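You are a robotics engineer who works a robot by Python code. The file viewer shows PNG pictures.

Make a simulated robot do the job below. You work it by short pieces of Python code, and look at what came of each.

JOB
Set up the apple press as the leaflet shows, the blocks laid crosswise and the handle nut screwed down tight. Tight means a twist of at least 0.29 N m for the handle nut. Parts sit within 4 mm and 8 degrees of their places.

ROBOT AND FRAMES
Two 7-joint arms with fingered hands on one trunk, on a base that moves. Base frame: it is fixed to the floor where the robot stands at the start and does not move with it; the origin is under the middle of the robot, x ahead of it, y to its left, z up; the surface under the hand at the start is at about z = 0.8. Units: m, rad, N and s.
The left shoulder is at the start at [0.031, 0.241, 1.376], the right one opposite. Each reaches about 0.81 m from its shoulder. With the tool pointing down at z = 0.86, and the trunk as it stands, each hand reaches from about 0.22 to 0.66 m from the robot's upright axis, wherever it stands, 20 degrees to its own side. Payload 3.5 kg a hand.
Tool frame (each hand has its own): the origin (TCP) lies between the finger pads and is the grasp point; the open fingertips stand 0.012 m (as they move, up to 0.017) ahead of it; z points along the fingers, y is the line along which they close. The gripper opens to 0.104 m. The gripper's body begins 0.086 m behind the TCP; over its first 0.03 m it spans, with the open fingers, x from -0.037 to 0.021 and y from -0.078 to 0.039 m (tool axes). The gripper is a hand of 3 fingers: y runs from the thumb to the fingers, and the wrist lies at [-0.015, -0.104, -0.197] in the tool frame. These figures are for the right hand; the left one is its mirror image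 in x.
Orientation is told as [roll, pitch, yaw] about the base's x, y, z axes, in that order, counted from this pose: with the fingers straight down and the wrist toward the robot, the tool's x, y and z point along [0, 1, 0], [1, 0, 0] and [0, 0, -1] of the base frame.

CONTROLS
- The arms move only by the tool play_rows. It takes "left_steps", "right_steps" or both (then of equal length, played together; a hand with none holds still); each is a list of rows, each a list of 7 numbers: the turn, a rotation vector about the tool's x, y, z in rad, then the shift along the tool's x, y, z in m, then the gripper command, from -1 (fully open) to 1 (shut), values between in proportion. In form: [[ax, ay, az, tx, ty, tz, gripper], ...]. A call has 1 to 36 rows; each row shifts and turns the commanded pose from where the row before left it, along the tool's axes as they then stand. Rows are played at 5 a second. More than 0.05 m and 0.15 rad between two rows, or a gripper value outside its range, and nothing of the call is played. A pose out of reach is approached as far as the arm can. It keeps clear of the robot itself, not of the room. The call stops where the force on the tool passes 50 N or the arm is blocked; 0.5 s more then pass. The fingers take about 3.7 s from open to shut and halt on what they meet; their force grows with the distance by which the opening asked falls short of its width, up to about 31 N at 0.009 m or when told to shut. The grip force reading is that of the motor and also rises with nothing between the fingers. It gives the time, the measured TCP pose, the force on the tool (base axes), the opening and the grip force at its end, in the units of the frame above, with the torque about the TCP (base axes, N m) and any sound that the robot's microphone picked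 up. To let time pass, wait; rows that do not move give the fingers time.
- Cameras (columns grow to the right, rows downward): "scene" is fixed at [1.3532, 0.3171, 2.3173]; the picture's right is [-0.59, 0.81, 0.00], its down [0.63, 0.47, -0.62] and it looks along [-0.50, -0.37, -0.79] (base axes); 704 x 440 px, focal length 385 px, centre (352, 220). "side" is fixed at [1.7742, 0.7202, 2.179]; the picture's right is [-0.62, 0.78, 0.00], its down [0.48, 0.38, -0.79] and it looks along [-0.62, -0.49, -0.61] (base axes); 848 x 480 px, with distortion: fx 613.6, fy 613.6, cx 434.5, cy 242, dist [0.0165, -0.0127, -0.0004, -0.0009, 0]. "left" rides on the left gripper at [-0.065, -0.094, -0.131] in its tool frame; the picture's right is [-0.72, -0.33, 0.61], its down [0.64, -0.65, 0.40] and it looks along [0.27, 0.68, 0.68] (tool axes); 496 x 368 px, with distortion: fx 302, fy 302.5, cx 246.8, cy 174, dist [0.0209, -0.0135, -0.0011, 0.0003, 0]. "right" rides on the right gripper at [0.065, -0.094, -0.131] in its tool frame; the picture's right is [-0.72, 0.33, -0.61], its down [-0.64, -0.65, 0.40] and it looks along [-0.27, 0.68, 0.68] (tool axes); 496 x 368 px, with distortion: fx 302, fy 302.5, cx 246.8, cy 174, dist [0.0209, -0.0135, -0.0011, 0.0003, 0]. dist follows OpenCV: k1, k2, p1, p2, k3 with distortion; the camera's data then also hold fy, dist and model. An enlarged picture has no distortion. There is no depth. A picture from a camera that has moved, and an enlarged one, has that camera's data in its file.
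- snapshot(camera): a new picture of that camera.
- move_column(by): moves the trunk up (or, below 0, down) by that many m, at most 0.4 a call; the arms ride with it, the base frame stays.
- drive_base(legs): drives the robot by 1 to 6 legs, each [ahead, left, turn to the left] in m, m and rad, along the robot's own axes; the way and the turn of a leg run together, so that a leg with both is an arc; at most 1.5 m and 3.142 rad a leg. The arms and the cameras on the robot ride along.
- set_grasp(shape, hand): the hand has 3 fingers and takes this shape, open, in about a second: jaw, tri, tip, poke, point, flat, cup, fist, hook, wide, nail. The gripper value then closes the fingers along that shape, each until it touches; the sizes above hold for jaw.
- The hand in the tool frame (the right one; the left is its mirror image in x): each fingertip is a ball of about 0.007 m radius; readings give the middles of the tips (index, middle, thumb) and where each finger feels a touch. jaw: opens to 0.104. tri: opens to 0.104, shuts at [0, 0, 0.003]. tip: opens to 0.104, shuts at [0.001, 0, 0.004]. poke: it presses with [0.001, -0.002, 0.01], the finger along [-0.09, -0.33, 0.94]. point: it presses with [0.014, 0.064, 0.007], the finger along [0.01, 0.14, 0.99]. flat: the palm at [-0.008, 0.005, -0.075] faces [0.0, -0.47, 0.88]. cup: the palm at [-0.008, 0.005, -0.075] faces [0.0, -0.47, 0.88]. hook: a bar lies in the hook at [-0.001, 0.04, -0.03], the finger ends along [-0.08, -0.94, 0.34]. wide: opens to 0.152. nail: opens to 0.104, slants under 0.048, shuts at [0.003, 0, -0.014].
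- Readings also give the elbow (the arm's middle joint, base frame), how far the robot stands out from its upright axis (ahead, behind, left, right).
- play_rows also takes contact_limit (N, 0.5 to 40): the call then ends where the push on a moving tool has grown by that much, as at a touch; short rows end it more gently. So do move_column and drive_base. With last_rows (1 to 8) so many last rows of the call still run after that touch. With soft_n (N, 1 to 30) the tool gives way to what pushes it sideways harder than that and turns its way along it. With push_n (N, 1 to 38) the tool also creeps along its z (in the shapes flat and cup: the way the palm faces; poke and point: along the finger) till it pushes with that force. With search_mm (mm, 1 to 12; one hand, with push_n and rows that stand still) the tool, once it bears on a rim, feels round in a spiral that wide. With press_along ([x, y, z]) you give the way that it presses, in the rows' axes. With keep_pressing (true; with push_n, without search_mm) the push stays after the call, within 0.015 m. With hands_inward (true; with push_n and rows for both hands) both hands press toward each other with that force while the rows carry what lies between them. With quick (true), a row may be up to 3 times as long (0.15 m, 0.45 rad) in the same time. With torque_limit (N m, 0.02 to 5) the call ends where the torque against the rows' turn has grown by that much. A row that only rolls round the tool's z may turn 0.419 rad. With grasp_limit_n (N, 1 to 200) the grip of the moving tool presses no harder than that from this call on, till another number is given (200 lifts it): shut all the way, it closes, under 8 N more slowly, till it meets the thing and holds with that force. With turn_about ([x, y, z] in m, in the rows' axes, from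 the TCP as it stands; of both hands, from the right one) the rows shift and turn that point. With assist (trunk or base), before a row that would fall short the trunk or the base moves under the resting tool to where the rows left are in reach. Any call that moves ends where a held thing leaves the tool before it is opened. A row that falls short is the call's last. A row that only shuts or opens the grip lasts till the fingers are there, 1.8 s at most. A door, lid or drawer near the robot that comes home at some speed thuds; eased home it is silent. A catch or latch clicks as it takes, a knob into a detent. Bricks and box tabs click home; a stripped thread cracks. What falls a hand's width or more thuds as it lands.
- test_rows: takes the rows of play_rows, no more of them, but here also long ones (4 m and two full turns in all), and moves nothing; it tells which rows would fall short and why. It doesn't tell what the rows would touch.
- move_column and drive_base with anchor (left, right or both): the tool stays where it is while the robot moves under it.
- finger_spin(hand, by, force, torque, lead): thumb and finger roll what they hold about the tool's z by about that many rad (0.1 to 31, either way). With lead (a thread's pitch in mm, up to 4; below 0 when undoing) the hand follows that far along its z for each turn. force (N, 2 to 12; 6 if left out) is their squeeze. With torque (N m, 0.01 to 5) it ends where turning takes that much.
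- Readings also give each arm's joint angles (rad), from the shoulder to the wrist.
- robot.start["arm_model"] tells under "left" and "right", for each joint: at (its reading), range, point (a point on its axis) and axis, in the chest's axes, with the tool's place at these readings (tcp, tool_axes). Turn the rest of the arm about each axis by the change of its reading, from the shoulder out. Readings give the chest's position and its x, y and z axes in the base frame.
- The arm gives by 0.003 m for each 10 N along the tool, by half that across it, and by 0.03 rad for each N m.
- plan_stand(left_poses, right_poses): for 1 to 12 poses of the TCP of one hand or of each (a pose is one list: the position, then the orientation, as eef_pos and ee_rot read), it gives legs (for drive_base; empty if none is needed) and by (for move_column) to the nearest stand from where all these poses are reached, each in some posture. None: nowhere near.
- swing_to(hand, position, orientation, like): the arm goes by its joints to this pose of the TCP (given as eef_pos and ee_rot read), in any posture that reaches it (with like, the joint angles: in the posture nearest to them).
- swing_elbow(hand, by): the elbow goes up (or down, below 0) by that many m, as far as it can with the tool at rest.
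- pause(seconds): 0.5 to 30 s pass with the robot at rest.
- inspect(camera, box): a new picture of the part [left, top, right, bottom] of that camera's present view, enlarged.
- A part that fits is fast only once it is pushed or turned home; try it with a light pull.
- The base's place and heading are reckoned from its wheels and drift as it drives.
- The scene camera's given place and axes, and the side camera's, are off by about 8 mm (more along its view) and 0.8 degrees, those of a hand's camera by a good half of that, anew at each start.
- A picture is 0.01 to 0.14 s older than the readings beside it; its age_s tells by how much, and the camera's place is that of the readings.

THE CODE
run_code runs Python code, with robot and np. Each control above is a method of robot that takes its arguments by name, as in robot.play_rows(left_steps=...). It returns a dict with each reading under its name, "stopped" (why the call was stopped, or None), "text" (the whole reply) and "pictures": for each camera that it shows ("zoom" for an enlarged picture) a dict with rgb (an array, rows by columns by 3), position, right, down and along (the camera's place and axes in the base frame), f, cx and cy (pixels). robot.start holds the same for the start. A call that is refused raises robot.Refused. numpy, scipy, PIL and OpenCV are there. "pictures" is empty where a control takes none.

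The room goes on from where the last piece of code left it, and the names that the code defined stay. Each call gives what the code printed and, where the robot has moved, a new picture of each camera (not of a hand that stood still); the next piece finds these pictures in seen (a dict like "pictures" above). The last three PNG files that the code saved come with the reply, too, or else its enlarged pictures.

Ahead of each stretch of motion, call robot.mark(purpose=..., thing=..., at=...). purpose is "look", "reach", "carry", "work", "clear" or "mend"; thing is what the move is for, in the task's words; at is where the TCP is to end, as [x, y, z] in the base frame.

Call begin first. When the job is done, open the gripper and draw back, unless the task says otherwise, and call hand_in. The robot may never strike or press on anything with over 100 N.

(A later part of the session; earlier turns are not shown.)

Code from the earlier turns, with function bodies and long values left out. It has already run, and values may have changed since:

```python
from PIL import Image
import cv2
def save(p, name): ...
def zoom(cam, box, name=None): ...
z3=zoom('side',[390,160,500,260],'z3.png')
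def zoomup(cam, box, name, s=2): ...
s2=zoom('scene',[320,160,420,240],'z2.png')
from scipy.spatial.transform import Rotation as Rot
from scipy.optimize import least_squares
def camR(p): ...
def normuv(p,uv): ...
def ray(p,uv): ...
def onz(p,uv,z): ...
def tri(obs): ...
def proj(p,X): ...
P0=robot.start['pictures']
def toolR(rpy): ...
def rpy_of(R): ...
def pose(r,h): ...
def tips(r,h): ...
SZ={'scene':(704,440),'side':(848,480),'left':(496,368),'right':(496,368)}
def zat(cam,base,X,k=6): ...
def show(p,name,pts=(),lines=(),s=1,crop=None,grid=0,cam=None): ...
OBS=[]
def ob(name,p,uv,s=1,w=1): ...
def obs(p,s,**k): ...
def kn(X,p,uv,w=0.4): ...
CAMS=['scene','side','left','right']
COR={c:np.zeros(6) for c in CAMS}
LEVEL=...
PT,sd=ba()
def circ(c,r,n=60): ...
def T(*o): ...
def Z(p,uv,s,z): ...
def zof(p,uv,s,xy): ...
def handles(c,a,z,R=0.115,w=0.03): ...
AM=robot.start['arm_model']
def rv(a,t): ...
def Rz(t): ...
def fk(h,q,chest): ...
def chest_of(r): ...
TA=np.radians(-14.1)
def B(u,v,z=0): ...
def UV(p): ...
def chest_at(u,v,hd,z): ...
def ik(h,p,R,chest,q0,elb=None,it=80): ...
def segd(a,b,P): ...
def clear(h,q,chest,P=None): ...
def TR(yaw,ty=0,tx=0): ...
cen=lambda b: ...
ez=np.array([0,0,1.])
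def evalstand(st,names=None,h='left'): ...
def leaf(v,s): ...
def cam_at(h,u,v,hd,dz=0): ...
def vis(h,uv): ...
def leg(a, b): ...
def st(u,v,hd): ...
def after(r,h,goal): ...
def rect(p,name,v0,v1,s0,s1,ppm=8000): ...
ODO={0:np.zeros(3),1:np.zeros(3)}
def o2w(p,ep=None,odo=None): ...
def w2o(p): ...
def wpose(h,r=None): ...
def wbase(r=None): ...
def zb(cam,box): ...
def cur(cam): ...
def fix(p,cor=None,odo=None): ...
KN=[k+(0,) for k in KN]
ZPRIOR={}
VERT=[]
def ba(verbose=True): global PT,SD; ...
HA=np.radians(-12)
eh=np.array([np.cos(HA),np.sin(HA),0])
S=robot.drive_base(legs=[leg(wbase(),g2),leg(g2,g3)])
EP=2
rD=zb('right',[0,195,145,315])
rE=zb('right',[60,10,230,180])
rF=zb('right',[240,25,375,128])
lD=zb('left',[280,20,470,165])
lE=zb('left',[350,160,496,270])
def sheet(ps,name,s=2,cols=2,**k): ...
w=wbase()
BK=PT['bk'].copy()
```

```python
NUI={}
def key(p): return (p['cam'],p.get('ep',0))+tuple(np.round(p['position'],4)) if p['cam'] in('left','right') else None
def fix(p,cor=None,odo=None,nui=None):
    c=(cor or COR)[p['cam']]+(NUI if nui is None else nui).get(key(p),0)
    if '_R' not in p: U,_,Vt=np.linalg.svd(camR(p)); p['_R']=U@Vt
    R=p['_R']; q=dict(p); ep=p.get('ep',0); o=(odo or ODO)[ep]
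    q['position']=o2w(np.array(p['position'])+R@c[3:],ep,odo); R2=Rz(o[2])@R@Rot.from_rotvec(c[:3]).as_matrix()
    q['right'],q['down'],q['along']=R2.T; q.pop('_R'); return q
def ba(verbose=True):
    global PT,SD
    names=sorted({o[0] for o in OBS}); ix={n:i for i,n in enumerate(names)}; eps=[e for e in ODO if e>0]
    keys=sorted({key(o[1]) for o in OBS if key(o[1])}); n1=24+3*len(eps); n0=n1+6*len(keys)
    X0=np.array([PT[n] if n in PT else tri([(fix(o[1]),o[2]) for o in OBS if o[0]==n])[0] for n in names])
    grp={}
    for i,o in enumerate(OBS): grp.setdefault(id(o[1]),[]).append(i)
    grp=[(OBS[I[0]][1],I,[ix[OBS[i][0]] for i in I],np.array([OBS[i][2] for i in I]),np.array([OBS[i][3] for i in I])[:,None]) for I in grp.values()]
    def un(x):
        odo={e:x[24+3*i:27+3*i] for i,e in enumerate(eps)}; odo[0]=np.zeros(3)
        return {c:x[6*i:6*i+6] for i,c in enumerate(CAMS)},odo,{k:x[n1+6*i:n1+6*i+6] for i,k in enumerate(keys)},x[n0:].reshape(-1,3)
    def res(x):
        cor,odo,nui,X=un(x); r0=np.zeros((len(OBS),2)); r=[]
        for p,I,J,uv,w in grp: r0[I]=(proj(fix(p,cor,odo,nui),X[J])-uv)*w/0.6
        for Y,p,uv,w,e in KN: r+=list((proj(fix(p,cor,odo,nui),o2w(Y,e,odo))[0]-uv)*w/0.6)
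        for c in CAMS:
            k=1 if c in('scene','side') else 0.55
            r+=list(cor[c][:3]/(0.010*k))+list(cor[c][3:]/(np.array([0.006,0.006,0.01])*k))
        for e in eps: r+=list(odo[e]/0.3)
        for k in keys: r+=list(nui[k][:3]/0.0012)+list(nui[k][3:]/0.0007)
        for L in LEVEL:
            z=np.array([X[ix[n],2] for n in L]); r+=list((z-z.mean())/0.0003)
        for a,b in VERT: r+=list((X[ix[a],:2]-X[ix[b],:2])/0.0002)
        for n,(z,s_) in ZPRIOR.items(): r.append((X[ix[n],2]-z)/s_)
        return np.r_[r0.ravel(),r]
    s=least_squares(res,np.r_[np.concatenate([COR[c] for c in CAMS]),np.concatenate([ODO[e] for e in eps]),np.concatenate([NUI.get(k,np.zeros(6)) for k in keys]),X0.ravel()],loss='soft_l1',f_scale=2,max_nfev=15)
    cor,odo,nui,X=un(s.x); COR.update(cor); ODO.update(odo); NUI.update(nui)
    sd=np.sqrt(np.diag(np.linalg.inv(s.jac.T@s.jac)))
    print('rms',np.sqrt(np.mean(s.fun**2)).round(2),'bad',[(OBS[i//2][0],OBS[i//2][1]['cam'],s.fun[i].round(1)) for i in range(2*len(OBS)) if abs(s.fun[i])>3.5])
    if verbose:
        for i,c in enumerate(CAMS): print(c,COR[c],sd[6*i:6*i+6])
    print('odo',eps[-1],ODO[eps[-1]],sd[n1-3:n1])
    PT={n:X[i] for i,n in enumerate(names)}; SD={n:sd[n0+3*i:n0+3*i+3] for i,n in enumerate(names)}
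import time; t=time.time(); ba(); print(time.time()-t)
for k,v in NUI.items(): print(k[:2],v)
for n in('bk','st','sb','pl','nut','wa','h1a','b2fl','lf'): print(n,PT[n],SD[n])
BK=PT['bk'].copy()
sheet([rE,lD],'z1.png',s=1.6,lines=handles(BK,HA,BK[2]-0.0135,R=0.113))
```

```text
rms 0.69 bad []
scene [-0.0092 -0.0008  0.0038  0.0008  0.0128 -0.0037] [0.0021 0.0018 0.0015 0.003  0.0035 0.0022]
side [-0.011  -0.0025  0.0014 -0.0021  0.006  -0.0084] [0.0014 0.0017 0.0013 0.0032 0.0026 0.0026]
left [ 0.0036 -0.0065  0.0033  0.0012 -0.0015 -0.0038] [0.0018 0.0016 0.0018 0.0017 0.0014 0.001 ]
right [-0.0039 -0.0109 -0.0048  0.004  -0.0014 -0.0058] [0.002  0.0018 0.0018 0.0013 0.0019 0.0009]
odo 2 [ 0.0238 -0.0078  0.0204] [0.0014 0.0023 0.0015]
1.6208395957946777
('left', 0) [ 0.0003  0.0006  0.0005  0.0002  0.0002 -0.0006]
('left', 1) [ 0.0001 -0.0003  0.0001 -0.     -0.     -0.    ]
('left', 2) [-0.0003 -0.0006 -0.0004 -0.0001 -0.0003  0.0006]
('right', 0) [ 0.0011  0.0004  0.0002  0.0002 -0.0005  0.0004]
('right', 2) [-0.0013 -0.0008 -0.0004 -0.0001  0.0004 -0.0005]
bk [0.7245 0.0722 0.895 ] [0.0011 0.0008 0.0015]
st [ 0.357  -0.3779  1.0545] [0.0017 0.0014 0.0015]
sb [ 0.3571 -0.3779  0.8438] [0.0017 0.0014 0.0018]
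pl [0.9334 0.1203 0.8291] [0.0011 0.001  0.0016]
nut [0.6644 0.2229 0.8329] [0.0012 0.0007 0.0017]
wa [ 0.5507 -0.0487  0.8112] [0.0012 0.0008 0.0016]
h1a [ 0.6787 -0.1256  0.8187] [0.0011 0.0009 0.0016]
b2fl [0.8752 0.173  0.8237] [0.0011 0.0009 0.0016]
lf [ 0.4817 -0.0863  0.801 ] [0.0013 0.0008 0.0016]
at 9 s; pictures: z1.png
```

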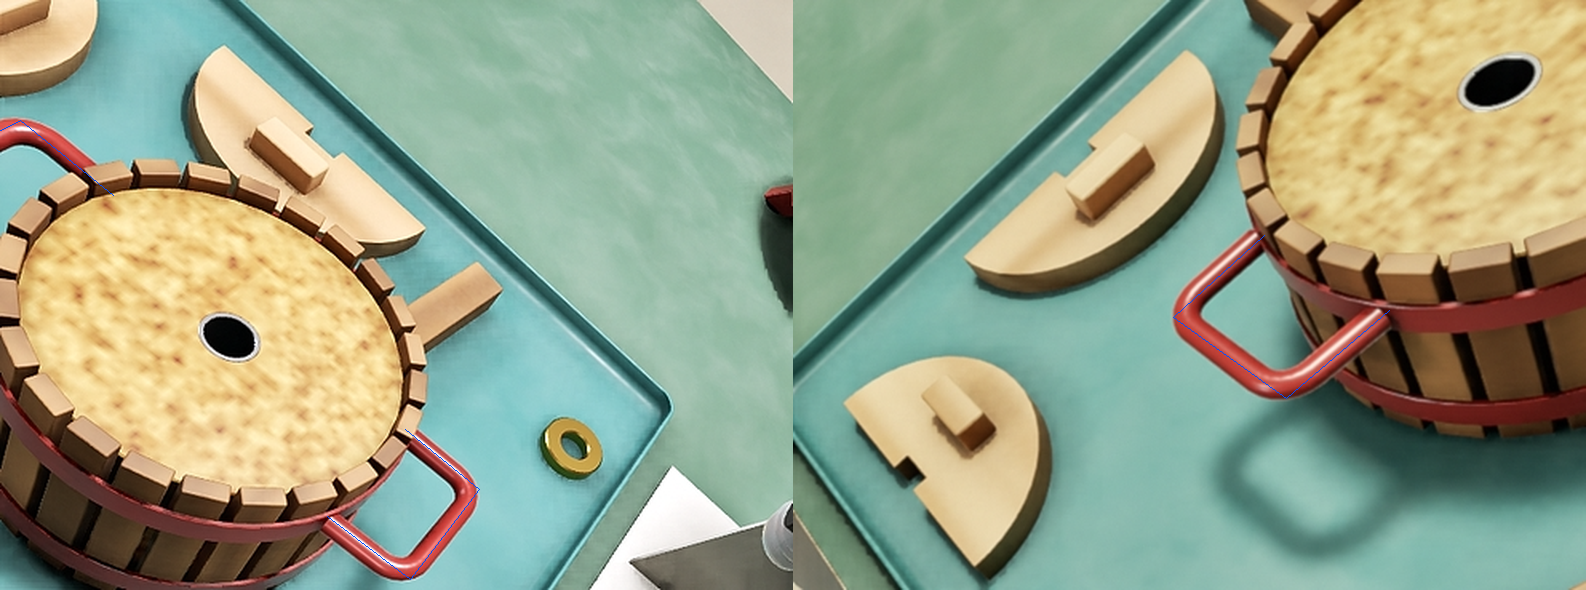

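```python
def zw(cam,X,k=6):
    base=fix(P0[cam]) if cam in('scene','side') else fix(cur(cam))
    uv=proj(base,X)[0]; W,H=SZ[cam]; w,h=W/k/2,H/k/2
    u=min(max(uv[0],w),W-w); v=min(max(uv[1],h),H-h)
    return zb(cam,np.round([u-w,v-h,u+w,v+h]))
def cropat(p,X,w,h=None):
    c=proj(fix(p),X)[0].astype(int);h=h or w; return (int(c[0]-w),int(c[1]-h),int(c[0]+w),int(c[1]+h))
def wtips(h): return o2w(tips(S,h))
def handgrid(h,x=0.006):
    p,R=wpose(h)
    return [[p+R@np.array([x,y,z]) for y in(-0.08,0.08)] for z in np.arange(-0.1,0.011,0.02)]+[[p+R@np.array([x,y,z]) for z in(-0.1,0)] for y in np.arange(-0.08,0.081,0.02)]
p,R=wpose('right')
for cam,n in(('scene','z1.png'),('side','z2.png')):
    q=zw(cam,p+0.05*ez); show(q,n,pts=wtips('right'),lines=handgrid('right'),cam=fix(q),s=2.5,crop=cropat(q,p+0.05*ez,190,130))
```

```text
at 9 s; pictures: z1.png, z2.png
```

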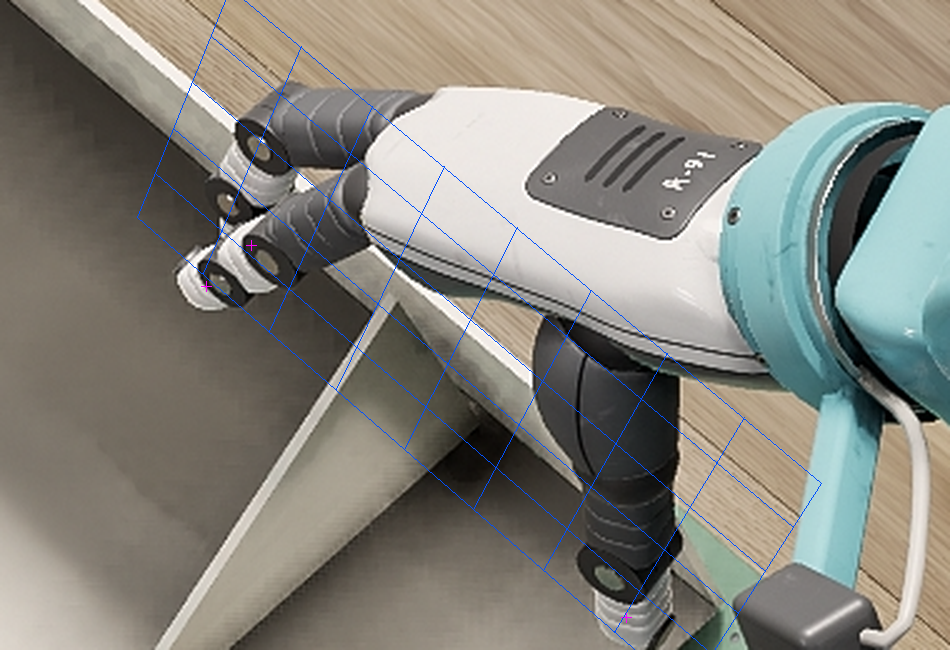

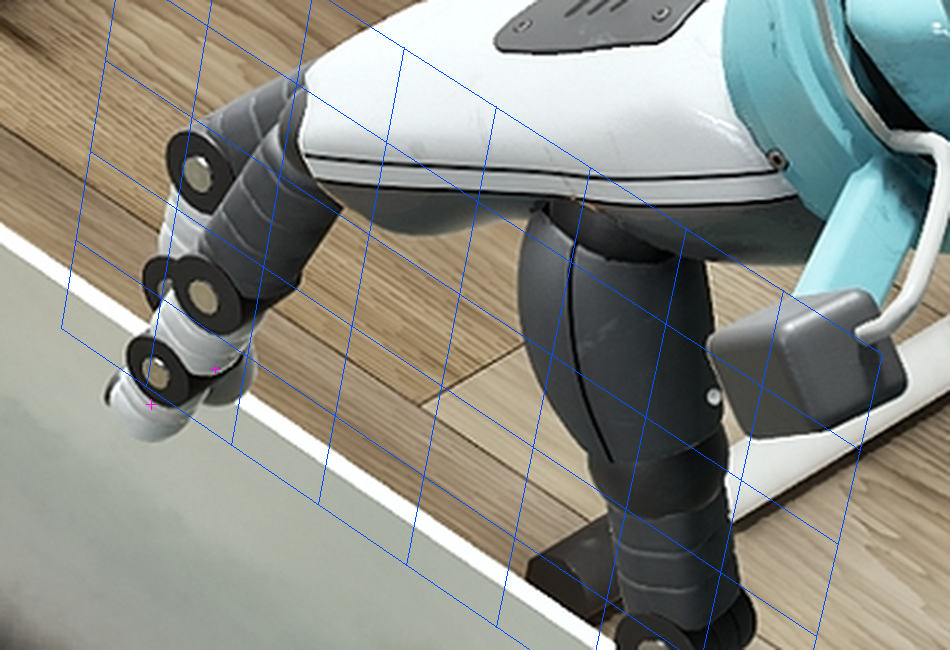

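```python
from scipy.spatial.transform import Slerp
from scipy.ndimage import gaussian_filter1d
GR={'left':-1.,'right':-1.}; LOG=[]
def gv(w,full=0.104): return float(np.clip(1-2*w/full,-1,1))
def dense(p0,R0_,wps,smooth=0.02):
    P=[p0]+[np.array(w[0],float) for w in wps]; Q=[R0_]
    for w in wps: Q.append(Q[-1] if w[1] is None else w[1])
    L=[max(np.linalg.norm(P[i+1]-P[i]),Rot.from_matrix(Q[i].T@Q[i+1]).magnitude()/3,1e-5) for i in range(len(wps))]
    s=np.r_[0,np.cumsum(L)]; t=np.linspace(0,s[-1],400)
    X=np.stack([np.interp(t,s,np.array(P)[:,k]) for k in range(3)],1); q=Slerp(s,Rot.from_matrix(np.array(Q)))(np.clip(t,0,s[-1])).as_quat()
    for i in range(1,len(q)):
        if q[i]@q[i-1]<0:q[i]=-q[i]
    Y=np.c_[X,q]
    if smooth and len(wps)>1:
        E=np.vstack([2*Y[0]-Y[:0:-1],Y,2*Y[-1]-Y[-2::-1]]); Y=gaussian_filter1d(E,min(smooth/s[-1]*400,90),axis=0)[399:799]
    return Y,s[-1]
def sample(Y,n,ease=True):
    w=np.ones(n)
    if ease and n>=4:
        k=np.arange(n)+0.5; w=np.minimum(1,np.minimum(k/1.6,(n-k)/2.4)+0.08)
    f=np.cumsum(w)/w.sum(); Z_=np.stack([np.interp(f*399,np.arange(400),Y[:,k]) for k in range(7)],1)
    return [(z[:3],Rot.from_quat(z[3:]).as_matrix()) for z in Z_]
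def torows(p,R,poses,g):
    rows=[]
    for (p1,R1),gi in zip(poses,g):
        rows.append([float(x) for x in np.r_[Rot.from_matrix(R.T@R1).as_rotvec(),R.T@(p1-p),gi]]); p,R=p1,R1
    return rows
def plan(W,step=0.04,grip={},smooth=0.02,ease=True,hold=0,start={}):
    st_={h:start.get(h) or wpose(h) for h in W}
    D={h:dense(*st_[h],W[h],smooth) for h in W}; n=int(np.ceil(max(d[1] for d in D.values())/step)); n+=2*(ease and n>=2)
    PS={h:sample(D[h][0],n,ease) for h in W}; rows={}
    for h in W:
        g=grip.get(h,GR[h]); rows[h]=torows(*st_[h],PS[h],[g]*n)+[[0,0,0,0,0,0,g]]*hold
    return rows,PS
def rep(hs=('left','right')):
    print('t',S['t'],'stopped',S['stopped'])
    for h in hs:
        p,R=wpose(h); print(h,p,np.degrees(rpy_of(R)).round(1),'F',S[h+'_contact_force'],'T',S[h+'_ft_torque'],'w',S[h+'_grip_width'],'gf',S[h+'_gripper_force'],'q',S[h+'_joint angles'])
    known=('t:','left_eef','left_ee_','left_con','left_ft','left_grip','left_sh','left_joint','left_elb','right_eef','right_ee_','right_con','right_ft','right_grip','right_sh','right_joint','right_elb','trunk','robot x','stands','chest','left_fingertips','right_fingertips')
    for l in S['text'].split('\n'):
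        if not l.startswith(known): print('  ',l)
def play(rows,**k):
    global S
    S0=S; S=robot.play_rows(**{h+'_steps':rows[h] for h in rows},**k); LOG.append((S0,rows,S))
    for h in rows: GR[h]=rows[h][-1][6]
    rep(list(rows))
def go(W,step=0.04,grip={},smooth=0.02,ease=True,hold=0,start={},**k):
    rows,PS=plan(W,step,grip,smooth,ease,hold,start); play(rows,**k)
def mark(purpose,thing,p): robot.mark(purpose=purpose,thing=thing,at=[float(x) for x in w2o(p)])
HZ_=BK[2]-0.0135; Rb=TR(-102)
HP={'left':np.array([*BK[:2],HZ_-0.001])+0.091*eh,'right':np.array([*BK[:2],HZ_-0.001])-0.091*eh}
W={h:[(HP[h]+0.16*ez,Rb)] for h in HP}
rows,PS=plan(W,step=0.035,grip={h:gv(0.09) for h in HP})
print(robot.test_rows(left_steps=rows['left'],right_steps=rows['right'])['text'])
def wchest(): c,R=chest_of(S); return o2w(c),Rz(ODO[EP][2])@R
def predict(h,poses,q=None,P=None):
    q=np.array(S[h+'_joint angles']) if q is None else q; cl=[]; em=0
    for p,R in poses: q,e,pts=ik(h,p,R,wchest(),q); cl.append(clear(h,q,wchest(),P)); em=max(em,e)
    print(h,'pred q',q.round(2),'err',round(em,4),'clear',np.min(cl,0).round(3)); return q
for h in HP: predict(h,PS[h])
mark('reach','basket',HP['right'])
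play(rows)
```

```text
every row is in reach
left fingertips at the last pose, as now bent (base frame): [[0.772, -0.011, 1.037], [0.788, -0.016, 1.036], [0.804, 0.101, 1.038]]
right fingertips at the last pose, as now bent (base frame): [[0.606, 0.027, 1.038], [0.589, 0.03, 1.037], [0.627, 0.143, 1.039]]
left pred q [ 0.78 -0.16 -0.52  1.17 -0.11 -1.35  0.59] err 0.0 clear [0.458 0.332 0.297 0.247 0.29 ]
right pred q [ 0.68  0.08 -0.32  1.38  0.1  -1.35  0.28] err 0.0 clear [0.125 0.103 0.103 0.197 0.063]
t 11.9 stopped None
left [0.8131 0.0526 1.0401] [   0.     0.1 -102.2] F [-0.1, 0.1, -0.4] T [-0.01, 0.04, 0.0] w 0.09 gf 0.0 q [0.901, -0.014, -0.817, 1.162, 0.143, -1.342, 0.792]
right [0.6357 0.0913 1.0411] [  -0.1   -0.1 -102. ] F [0.4, -0.6, 0.4] T [0.0, -0.02, 0.0] w 0.0913 gf 0.0 q [0.752, 0.225, -0.543, 1.382, 0.255, -1.328, 0.452]
   left joints allow a turn about the tool's z of: [1.396, -0.873]
   right joints allow a turn about the tool's z of: [1.396, -1.396]
at 12 s; pictures: scene, right, left, side
```

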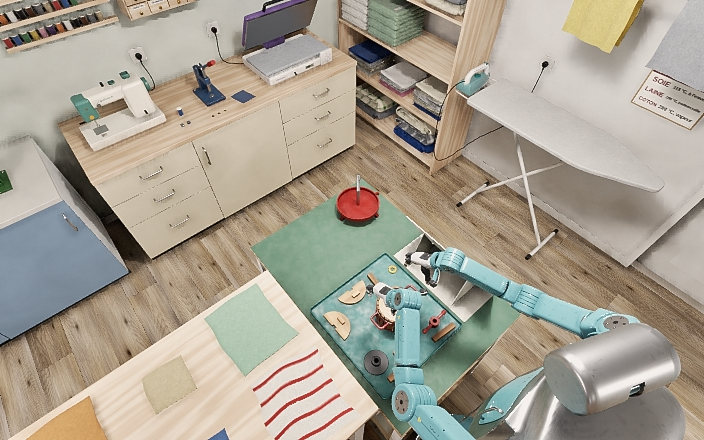

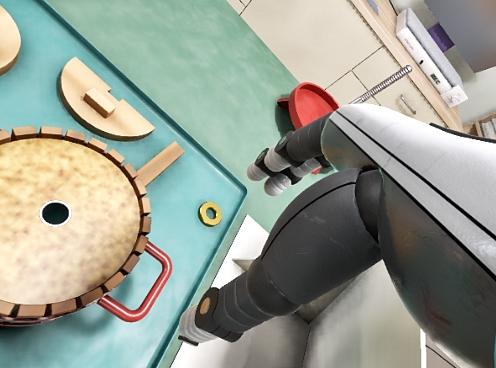

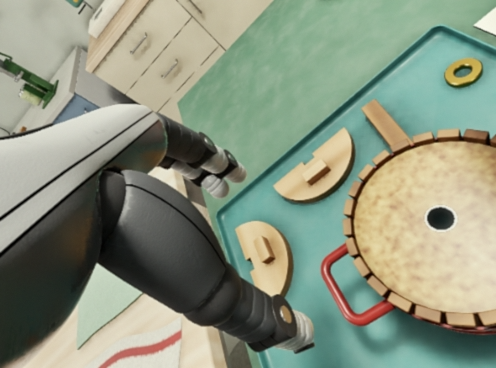

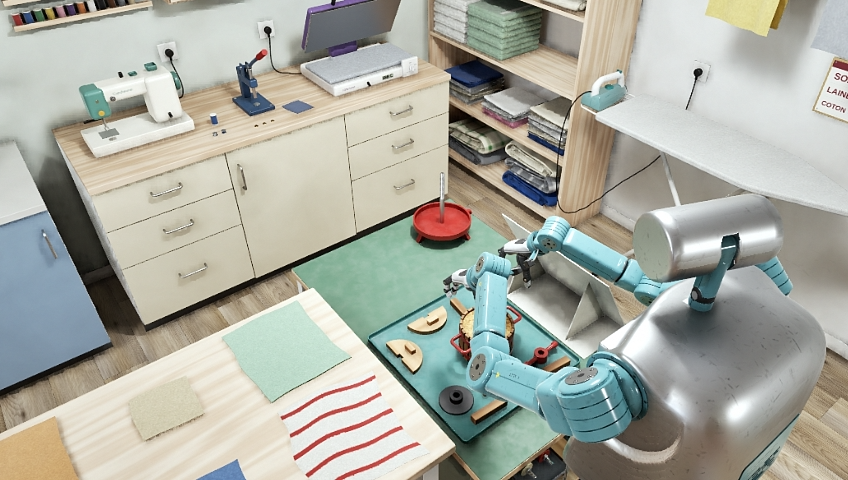

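```python
def swivel(h,q):
    pts=fk(h,q,(np.zeros(3),np.eye(3)))[2]; a=pts[5]-pts[1];a/=np.linalg.norm(a); e=pts[3]-pts[1]; e-=a*(e@a)
    d=-ez+a*a[2]; d/=np.linalg.norm(d); o=np.cross(a,d)*(1 if h=='left' else -1); return np.degrees(np.arctan2(e@o,e@d)).round(1)
for h in HP: print(h,swivel(h,AM[h]['at']),swivel(h,S[h+'_joint angles']),S[h+'_fingertips'])
c,R=wchest()
for dz in(-0.05,-0.1):
  for out in(0,0.05,0.1):
    for h,sg in(('left',1),('right',-1)):
        ch=(c+dz*ez,R); q,e,pts=ik(h,HP[h],Rb,ch,S[h+'_joint angles']); q,e,pts=ik(h,HP[h],Rb,ch,q,elb=pts[3]+sg*out*eh)
        print(dz,out,h,q.round(2),round(e,4),swivel(h,q),clear(h,q,ch).round(3))
rG=zb('right',[20,40,260,330]); lF=zb('left',[235,40,496,330])
sheet([rG,lF],'z1.png',s=1.8,lines=handles(BK,HA,HZ_,R=0.112),pts=[PT[n] for n in('bk','wa','h1a','h1b','b1a','b1b','h2a','lf')])
```

```text
left 18.2 35.7 [[-0.0054, 0.0519, 0.0033], [0.0113, 0.0517, 0.0041], [0.0002, -0.053, 0.0027]]
right 17.2 30.6 [[0.0061, 0.0519, 0.0051], [-0.0111, 0.0524, 0.0035], [0.0006, -0.0533, 0.0027]]
-0.05 0 left [ 0.83 -0.08 -0.87  0.81  0.06 -1.    0.86] 0.0 35.6 [0.462 0.291 0.295 0.231 0.289]
-0.05 0 right [ 0.68  0.17 -0.58  1.08  0.19 -0.99  0.46] 0.0 30.4 [0.105 0.035 0.084 0.18  0.129]
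-0.05 0.05 left [ 0.9  -0.04 -1.06  0.81  0.2  -0.98  0.96] 0.0 47.6 [0.471 0.291 0.295 0.231 0.289]
-0.05 0.05 right [ 0.76  0.26 -0.82  1.08  0.31 -0.95  0.62] 0.0 44.9 [0.096 0.025 0.084 0.18  0.129]
-0.05 0.1 left [ 0.94 -0.02 -1.18  0.81  0.28 -0.97  1.03] 0.0 55.4 [0.476 0.291 0.295 0.231 0.289]
-0.05 0.1 right [ 0.83  0.32 -0.99  1.08  0.39 -0.92  0.72] 0.0 54.7 [0.093 0.023 0.084 0.18  0.129]
-0.1 0 left [ 0.85 -0.04 -0.85  1.02  0.1  -1.17  0.83] 0.0 35.5 [0.471 0.291 0.295 0.231 0.289]
-0.1 0 right [ 0.7   0.2  -0.57  1.24  0.22 -1.15  0.46] 0.0 30.6 [0.095 0.025 0.084 0.18  0.129]
-0.1 0.05 left [ 0.92  0.02 -1.02  1.02  0.23 -1.16  0.94] 0.0 47.0 [0.483 0.291 0.295 0.231 0.289]
-0.1 0.05 right [ 0.78  0.3  -0.78  1.24  0.34 -1.11  0.61] 0.0 43.9 [0.083 0.011 0.084 0.18  0.129]
-0.1 0.1 left [ 0.98  0.05 -1.14  1.02  0.31 -1.14  1.01] 0.0 54.5 [0.489 0.291 0.295 0.231 0.289]
-0.1 0.1 right [ 0.85  0.36 -0.94  1.24  0.42 -1.08  0.71] 0.0 53.1 [0.078 0.004 0.084 0.18  0.129]
at 12 s; pictures: z1.png
```

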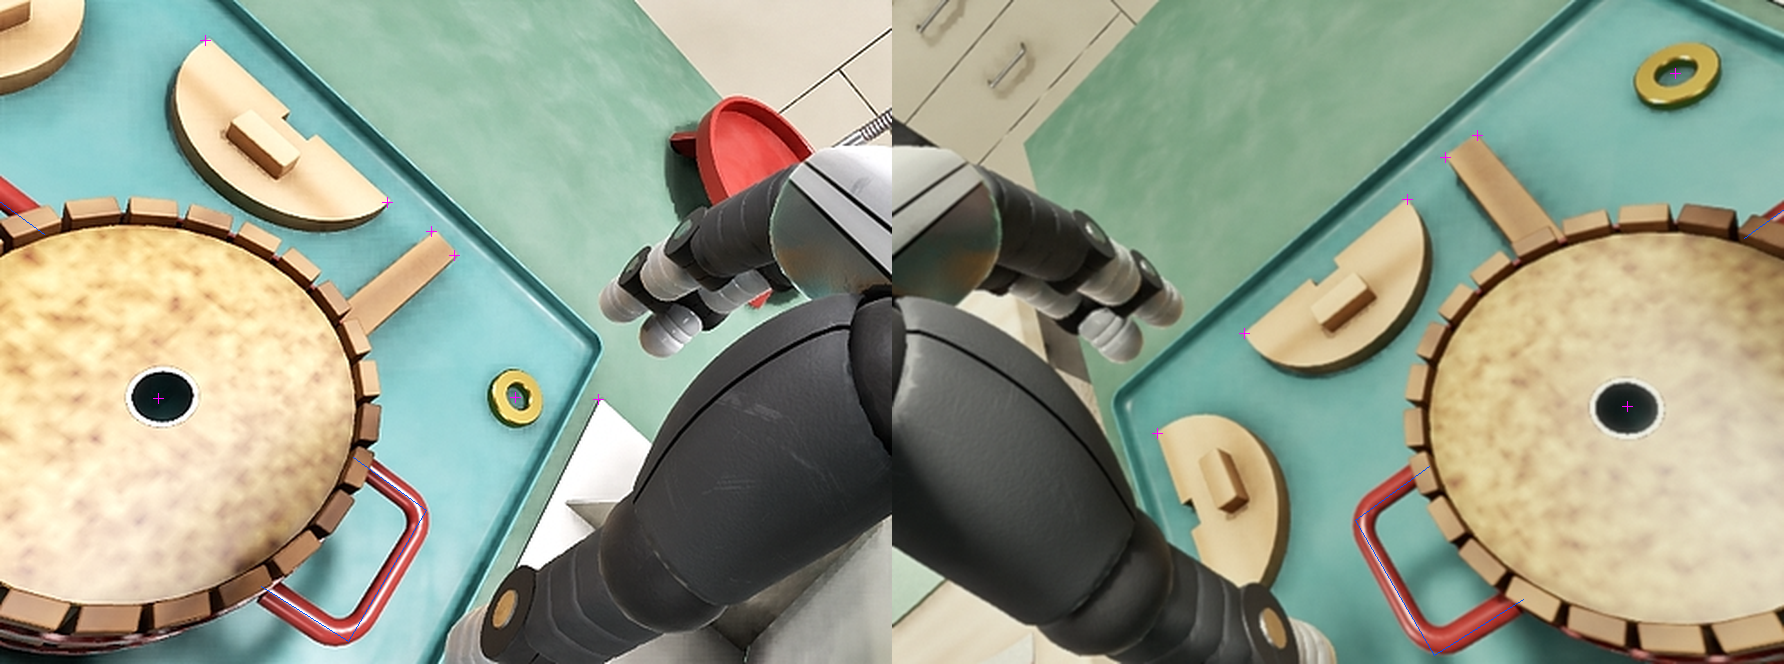

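```python
obs(rG,1.8,bk=(162,397),wa=(517,397),h1b=(206,41),h1a=(388,203),b1b=(432,231),b1a=(455,255),lf=(599,399))
obs(lF,1.8,bk=(1626.5-892,408),wa=(1677-892,73),h1a=(1408-892,199),h1b=(1245-892,334),b1a=(1478-892,135),b1b=(1445-892,158),h2a=(1158-892,434))
ba(False); BK=PT['bk'].copy(); print(BK,PT['b2fl'],PT['lf'])
HZ_=BK[2]-0.0135
HP={'left':np.array([*BK[:2],HZ_-0.0005])+0.0905*eh,'right':np.array([*BK[:2],HZ_-0.0005])-0.0905*eh}
rows,PS=plan({h:[(HP[h],Rb)] for h in HP},step=0.025)
tx=robot.test_rows(left_steps=rows['left'],right_steps=rows['right'])['text']; print(tx)
for h in HP: predict(h,PS[h])
if tx.startswith('every row'):
    play(rows); print(S['chest position'])
```

```text
rms 0.67 bad []
odo 2 [ 0.0238 -0.0077  0.0205] [0.0013 0.0021 0.0014]
[0.7245 0.0721 0.895 ] [0.8752 0.173  0.8236] [ 0.4816 -0.0862  0.801 ]
every row is in reach
left fingertips at the last pose, as now bent (base frame): [[0.773, -0.005, 0.877], [0.79, -0.009, 0.877], [0.803, 0.096, 0.878]]
right fingertips at the last pose, as now bent (base frame): [[0.608, 0.033, 0.877], [0.592, 0.037, 0.877], [0.626, 0.137, 0.878]]
left pred q [ 0.89 -0.21 -0.88  0.41  0.03 -0.72  0.9 ] err 0.0 clear [0.439 0.29  0.292 0.225 0.289]
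right pred q [ 0.69  0.11 -0.6   0.85  0.16 -0.79  0.46] err 0.0 clear [0.119 0.053 0.085 0.174 0.099]
t 14.1 stopped None
left [0.8122 0.0531 0.8819] [   0.1   -0.1 -101.9] F [0.1, -0.9, -0.6] T [-0.03, 0.0, 0.02] w 0.09 gf 0.0 q [0.962, -0.182, -1.267, 0.4, 0.33, -0.707, 1.035]
right [0.6362 0.0898 0.8825] [  -0.1   -0.2 -101.9] F [-0.9, 0.5, -0.1] T [0.0, 0.02, -0.02] w 0.0913 gf 0.1 q [0.689, 0.113, -0.593, 0.857, 0.162, -0.798, 0.456]
   left joints allow a turn about the tool's z of: [0.349, 0.0]
   right joints allow a turn about the tool's z of: [0.698, -0.524]
[0.9169, 0.609, 1.3767]
at 14 s; pictures: scene, right, left, side
```

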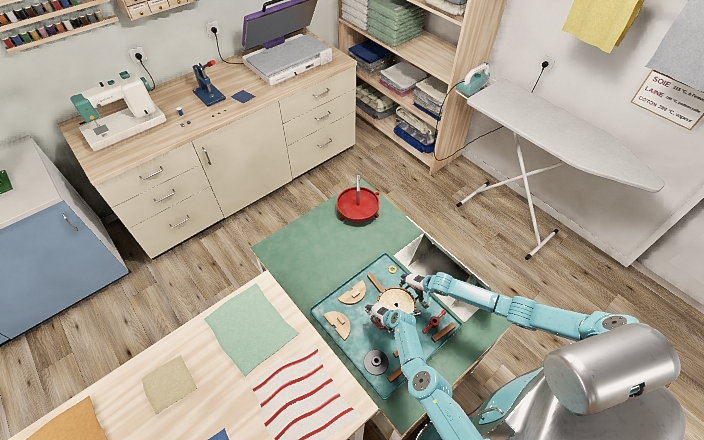

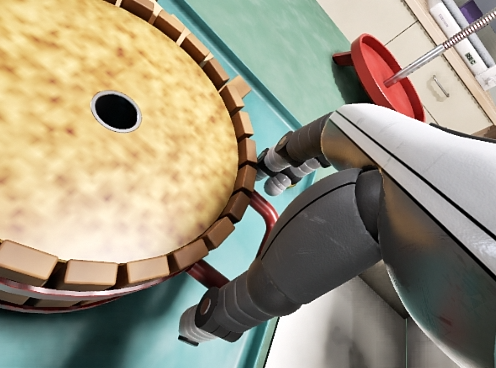

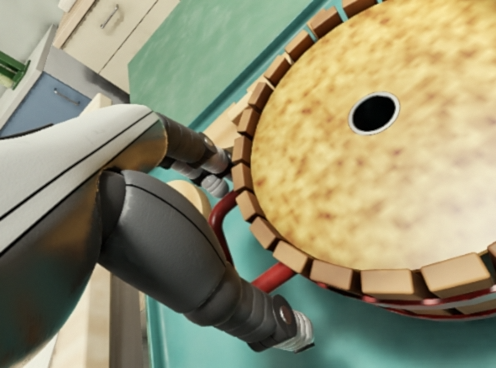

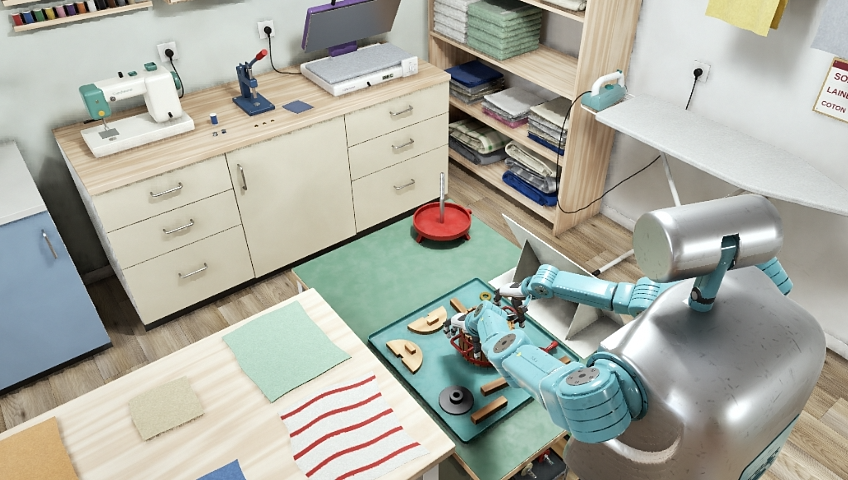

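```python
def holefit(p,z,seed,thr=90,plot=False):
    g=p['rgb'].max(2); m=(g<thr).astype(np.uint8); n,lab=cv2.connectedComponents(m)
    q=fix(p); u,v=proj(q,seed)[0].astype(int); cs,_=cv2.findContours((lab==lab[v,u]).astype(np.uint8),cv2.RETR_EXTERNAL,cv2.CHAIN_APPROX_NONE)
    c=max(cs,key=len)[:,0]+0.5; X=np.array([onz(q,a,z) for a in c])
    A=np.c_[2*X[:,:2],np.ones(len(X))]; s=np.linalg.lstsq(A,(X[:,:2]**2).sum(1),rcond=None)[0]; r=np.sqrt(s[2]+s[:2]@s[:2]); C=np.array([s[0],s[1],z])
    return C,r,np.std(np.linalg.norm(X[:,:2]-s[:2],axis=1)),proj(q,C)[0]
for h in HP:
    p=zw(h,BK,4); C,r,e,uv=holefit(p,BK[2],BK); print(h,C,r,e); ob('bk',p,uv,1,0.7)
rH=zb('right',[320,0,496,130]); show(rH,'z2.png',s=2,cam=fix(rH),lines=[[PT['sb'],PT['st']]])
ba(); BK=PT['bk'].copy(); HZ_=BK[2]-0.0135; print(BK,HZ_,wtips('left'),wtips('right'))
sheet([zb('right',[130,130,340,350]),zb('left',[156,130,366,350])],'z1.png',s=1.8,lines=handles(BK,HA,HZ_,R=0.112),pts=list(wtips('left'))+list(wtips('right')))
```

```text
left [0.7252 0.0727 0.895 ] 0.009486125938472256 6.569048722166657e-05
right [0.7232 0.07   0.895 ] 0.009510704169793124 6.670317551247344e-05
rms 0.67 bad []
scene [-0.0092 -0.0002  0.004   0.      0.0129 -0.0035] [0.0021 0.0017 0.0014 0.0029 0.0034 0.002 ]
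side [-0.0107 -0.002   0.0015 -0.0031  0.0065 -0.0081] [0.0013 0.0015 0.0012 0.003  0.0025 0.0024]
left [ 0.0031 -0.0069  0.004   0.0011 -0.0024 -0.0036] [0.0016 0.0014 0.0016 0.0016 0.0013 0.0009]
right [-0.0036 -0.0097 -0.004   0.0028 -0.0013 -0.0059] [0.0017 0.0016 0.0016 0.0012 0.0018 0.0008]
odo 2 [ 0.0239 -0.0075  0.0207] [0.0013 0.002  0.0013]
[0.7245 0.0721 0.8952] 0.8817005687139429 [[0.7963 0.0037 0.8786]
 [0.8127 0.0005 0.8779]
 [0.8234 0.1052 0.8791]] [[0.6316 0.038  0.8775]
 [0.6147 0.0411 0.8792]
 [0.6479 0.1421 0.8796]]
at 14 s; pictures: z2.png, z1.png
```

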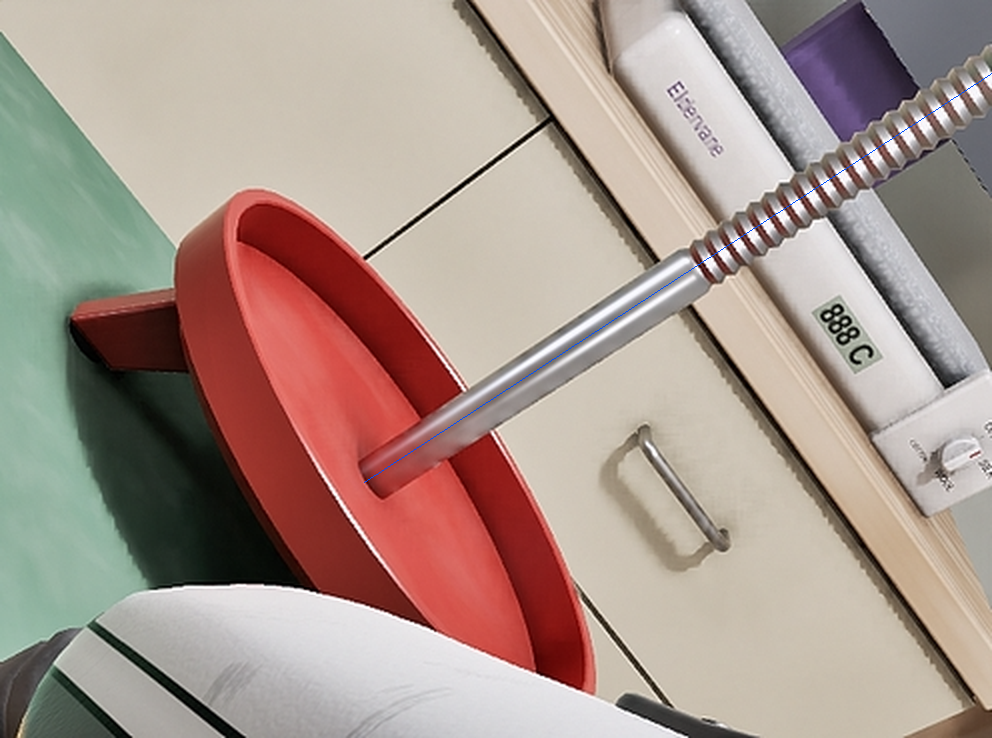

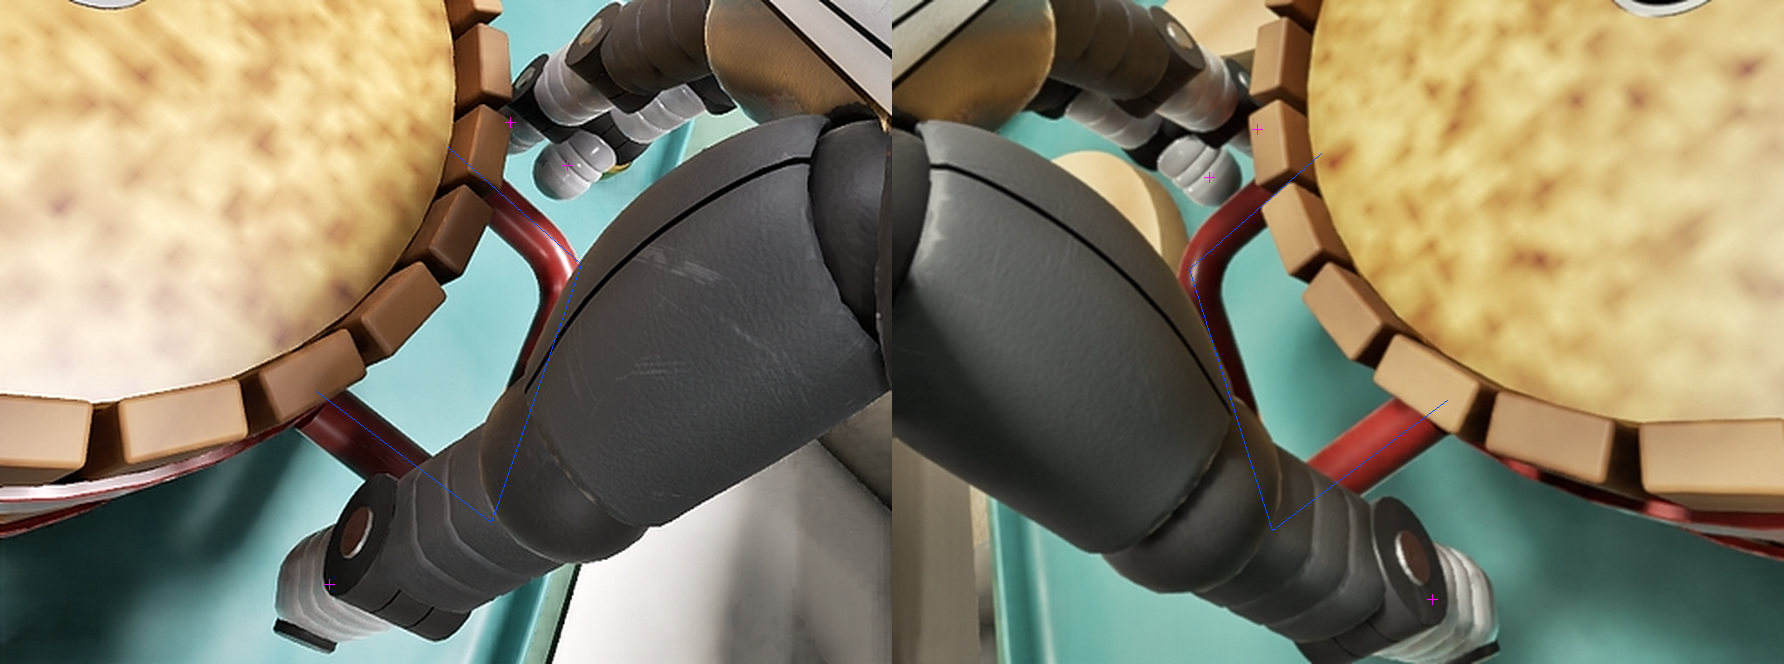

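```python
play({h:[[0,0,0,0,0,0.0025,gv(0.078)],[0,0,0,0,0,0,1],[0,0,0,0,0,0,1]] for h in HP})
for h in HP:
    print(S[h+'_fingertips']); p=zw(h,BK,4); print(holefit(p,BK[2],BK)[:3])
```

```text
t 17.2 stopped None
left [0.8143 0.0521 0.8745] [   0.2   -0.3 -101.5] F [0.3, -0.3, -2.1] T [-0.25, 0.09, 0.15] w 0.047 gf 31.0 q [0.958, -0.197, -1.271, 0.358, 0.318, -0.677, 1.045]
right [0.6364 0.0901 0.8752] [   0.1    0.7 -102.2] F [0.9, 0.5, -2.8] T [0.29, -0.06, -0.08] w 0.0505 gf 30.5 q [0.698, 0.105, -0.593, 0.82, 0.166, -0.785, 0.452]
   left_mean force: [-0.78, -0.23, -1.98]
   left_touch: [[-0.0075, 0.0372, -0.0117], [0.01, 0.0361, -0.008], [-0.0007, -0.0296, -0.0077]]
   right_mean force: [0.34, 0.65, -1.54]
   right_touch: [[0.0055, 0.0344, -0.0083], [-0.0109, 0.0311, -0.0067], [-0.0005, -0.0353, -0.0051]]
   left joints allow a turn about the tool's z of: [0.349, 0.0]
   right joints allow a turn about the tool's z of: [0.698, -0.524]
[[-0.0071, 0.0361, 0.0028], [0.0101, 0.0292, 0.0028], [-0.0011, -0.0308, 0.0036]]
(array([0.7203, 0.067 , 0.8952]), np.float64(0.01002416563713321), np.float64(0.0001352460226076707))
[[0.0049, 0.0316, 0.0021], [-0.0113, 0.0271, 0.0032], [0.0017, -0.0367, 0.0034]]
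(array([0.721 , 0.0657, 0.8952]), np.float64(0.010115262306023099), np.float64(0.0001357616763043248))
at 17 s; pictures: scene, right, left, side, 079_zoom.png, 080_zoom.png
```

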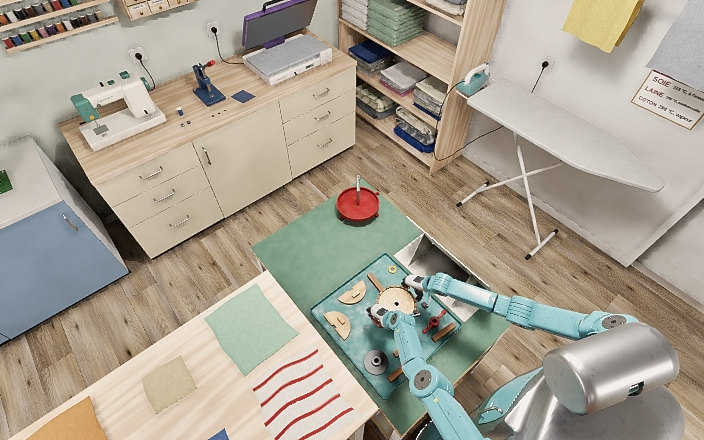

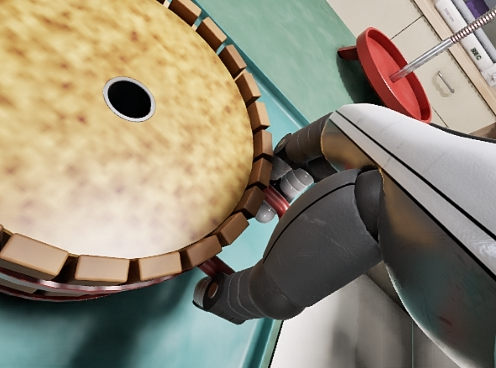

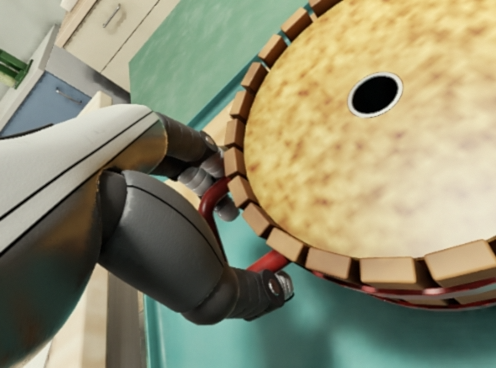

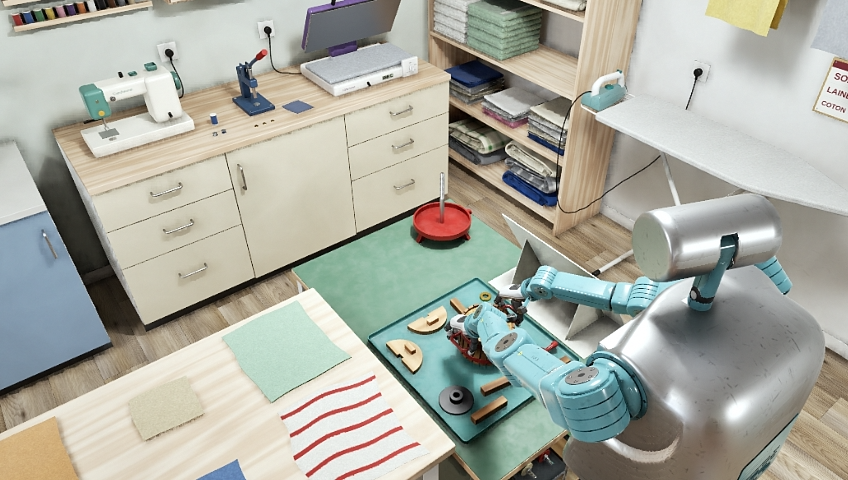

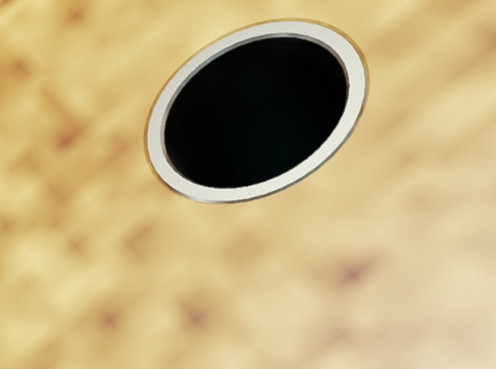

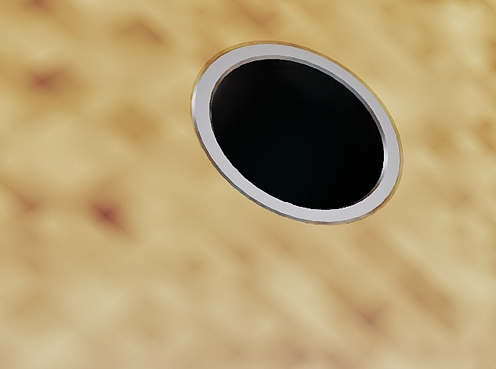

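```python
fw=np.array([np.cos(wbase()[2]),np.sin(wbase()[2]),0]); lf_=np.cross(ez,fw)
d=0.305*ez-0.03*fw+0.04*lf_
W={h:[(wpose(h)[0]+0.06*ez,None),(wpose(h)[0]+d,None)] for h in HP}
rows,PS=plan(W,step=0.025)
for h in HP: predict(h,PS[h])
tx=robot.test_rows(left_steps=rows['left'],right_steps=rows['right'])['text']; print(tx[:40])
mark('carry','basket',W['right'][-1][0])
if tx.startswith('every row'): play(rows)
```

```text
left pred q [ 1.24  0.28 -1.06  1.56  0.6  -1.64  1.02] err 0.0 clear [0.453 0.29  0.294 0.226 0.291]
right pred q [ 0.94  0.14 -0.52  1.61  0.28 -1.77  0.51] err 0.0 clear [0.115 0.053 0.086 0.176 0.105]
every row is in reach
left fingertips at
t 20.6 stopped None
left [0.8589 0.0705 1.1837] [  -0.1   -0.4 -101.8] F [-0.6, 1.5, -7.5] T [-0.22, 0.07, 0.02] w 0.047 gf 31.5 q [1.354, 0.326, -1.211, 1.557, 0.724, -1.566, 1.11]
right [0.6826 0.1105 1.1832] [  -0.1    0.5 -102.4] F [-0.9, -2.1, -9.1] T [0.3, -0.06, -0.27] w 0.0497 gf 31.0 q [0.997, 0.225, -0.627, 1.618, 0.386, -1.742, 0.614]
   left_touch: [[-0.0076, 0.0377, -0.0119], [0.0105, 0.0362, -0.0078], [-0.0006, -0.0299, -0.0079]]
   right_touch: [[0.0059, 0.0338, -0.0072], [-0.0114, 0.0309, -0.0054], [0.0005, -0.0347, -0.006]]
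   left joints allow a turn about the tool's z of: [1.92, -1.396]
   right joints allow a turn about the tool's z of: [1.745, -1.745]
at 21 s; pictures: scene, right, left, side
```

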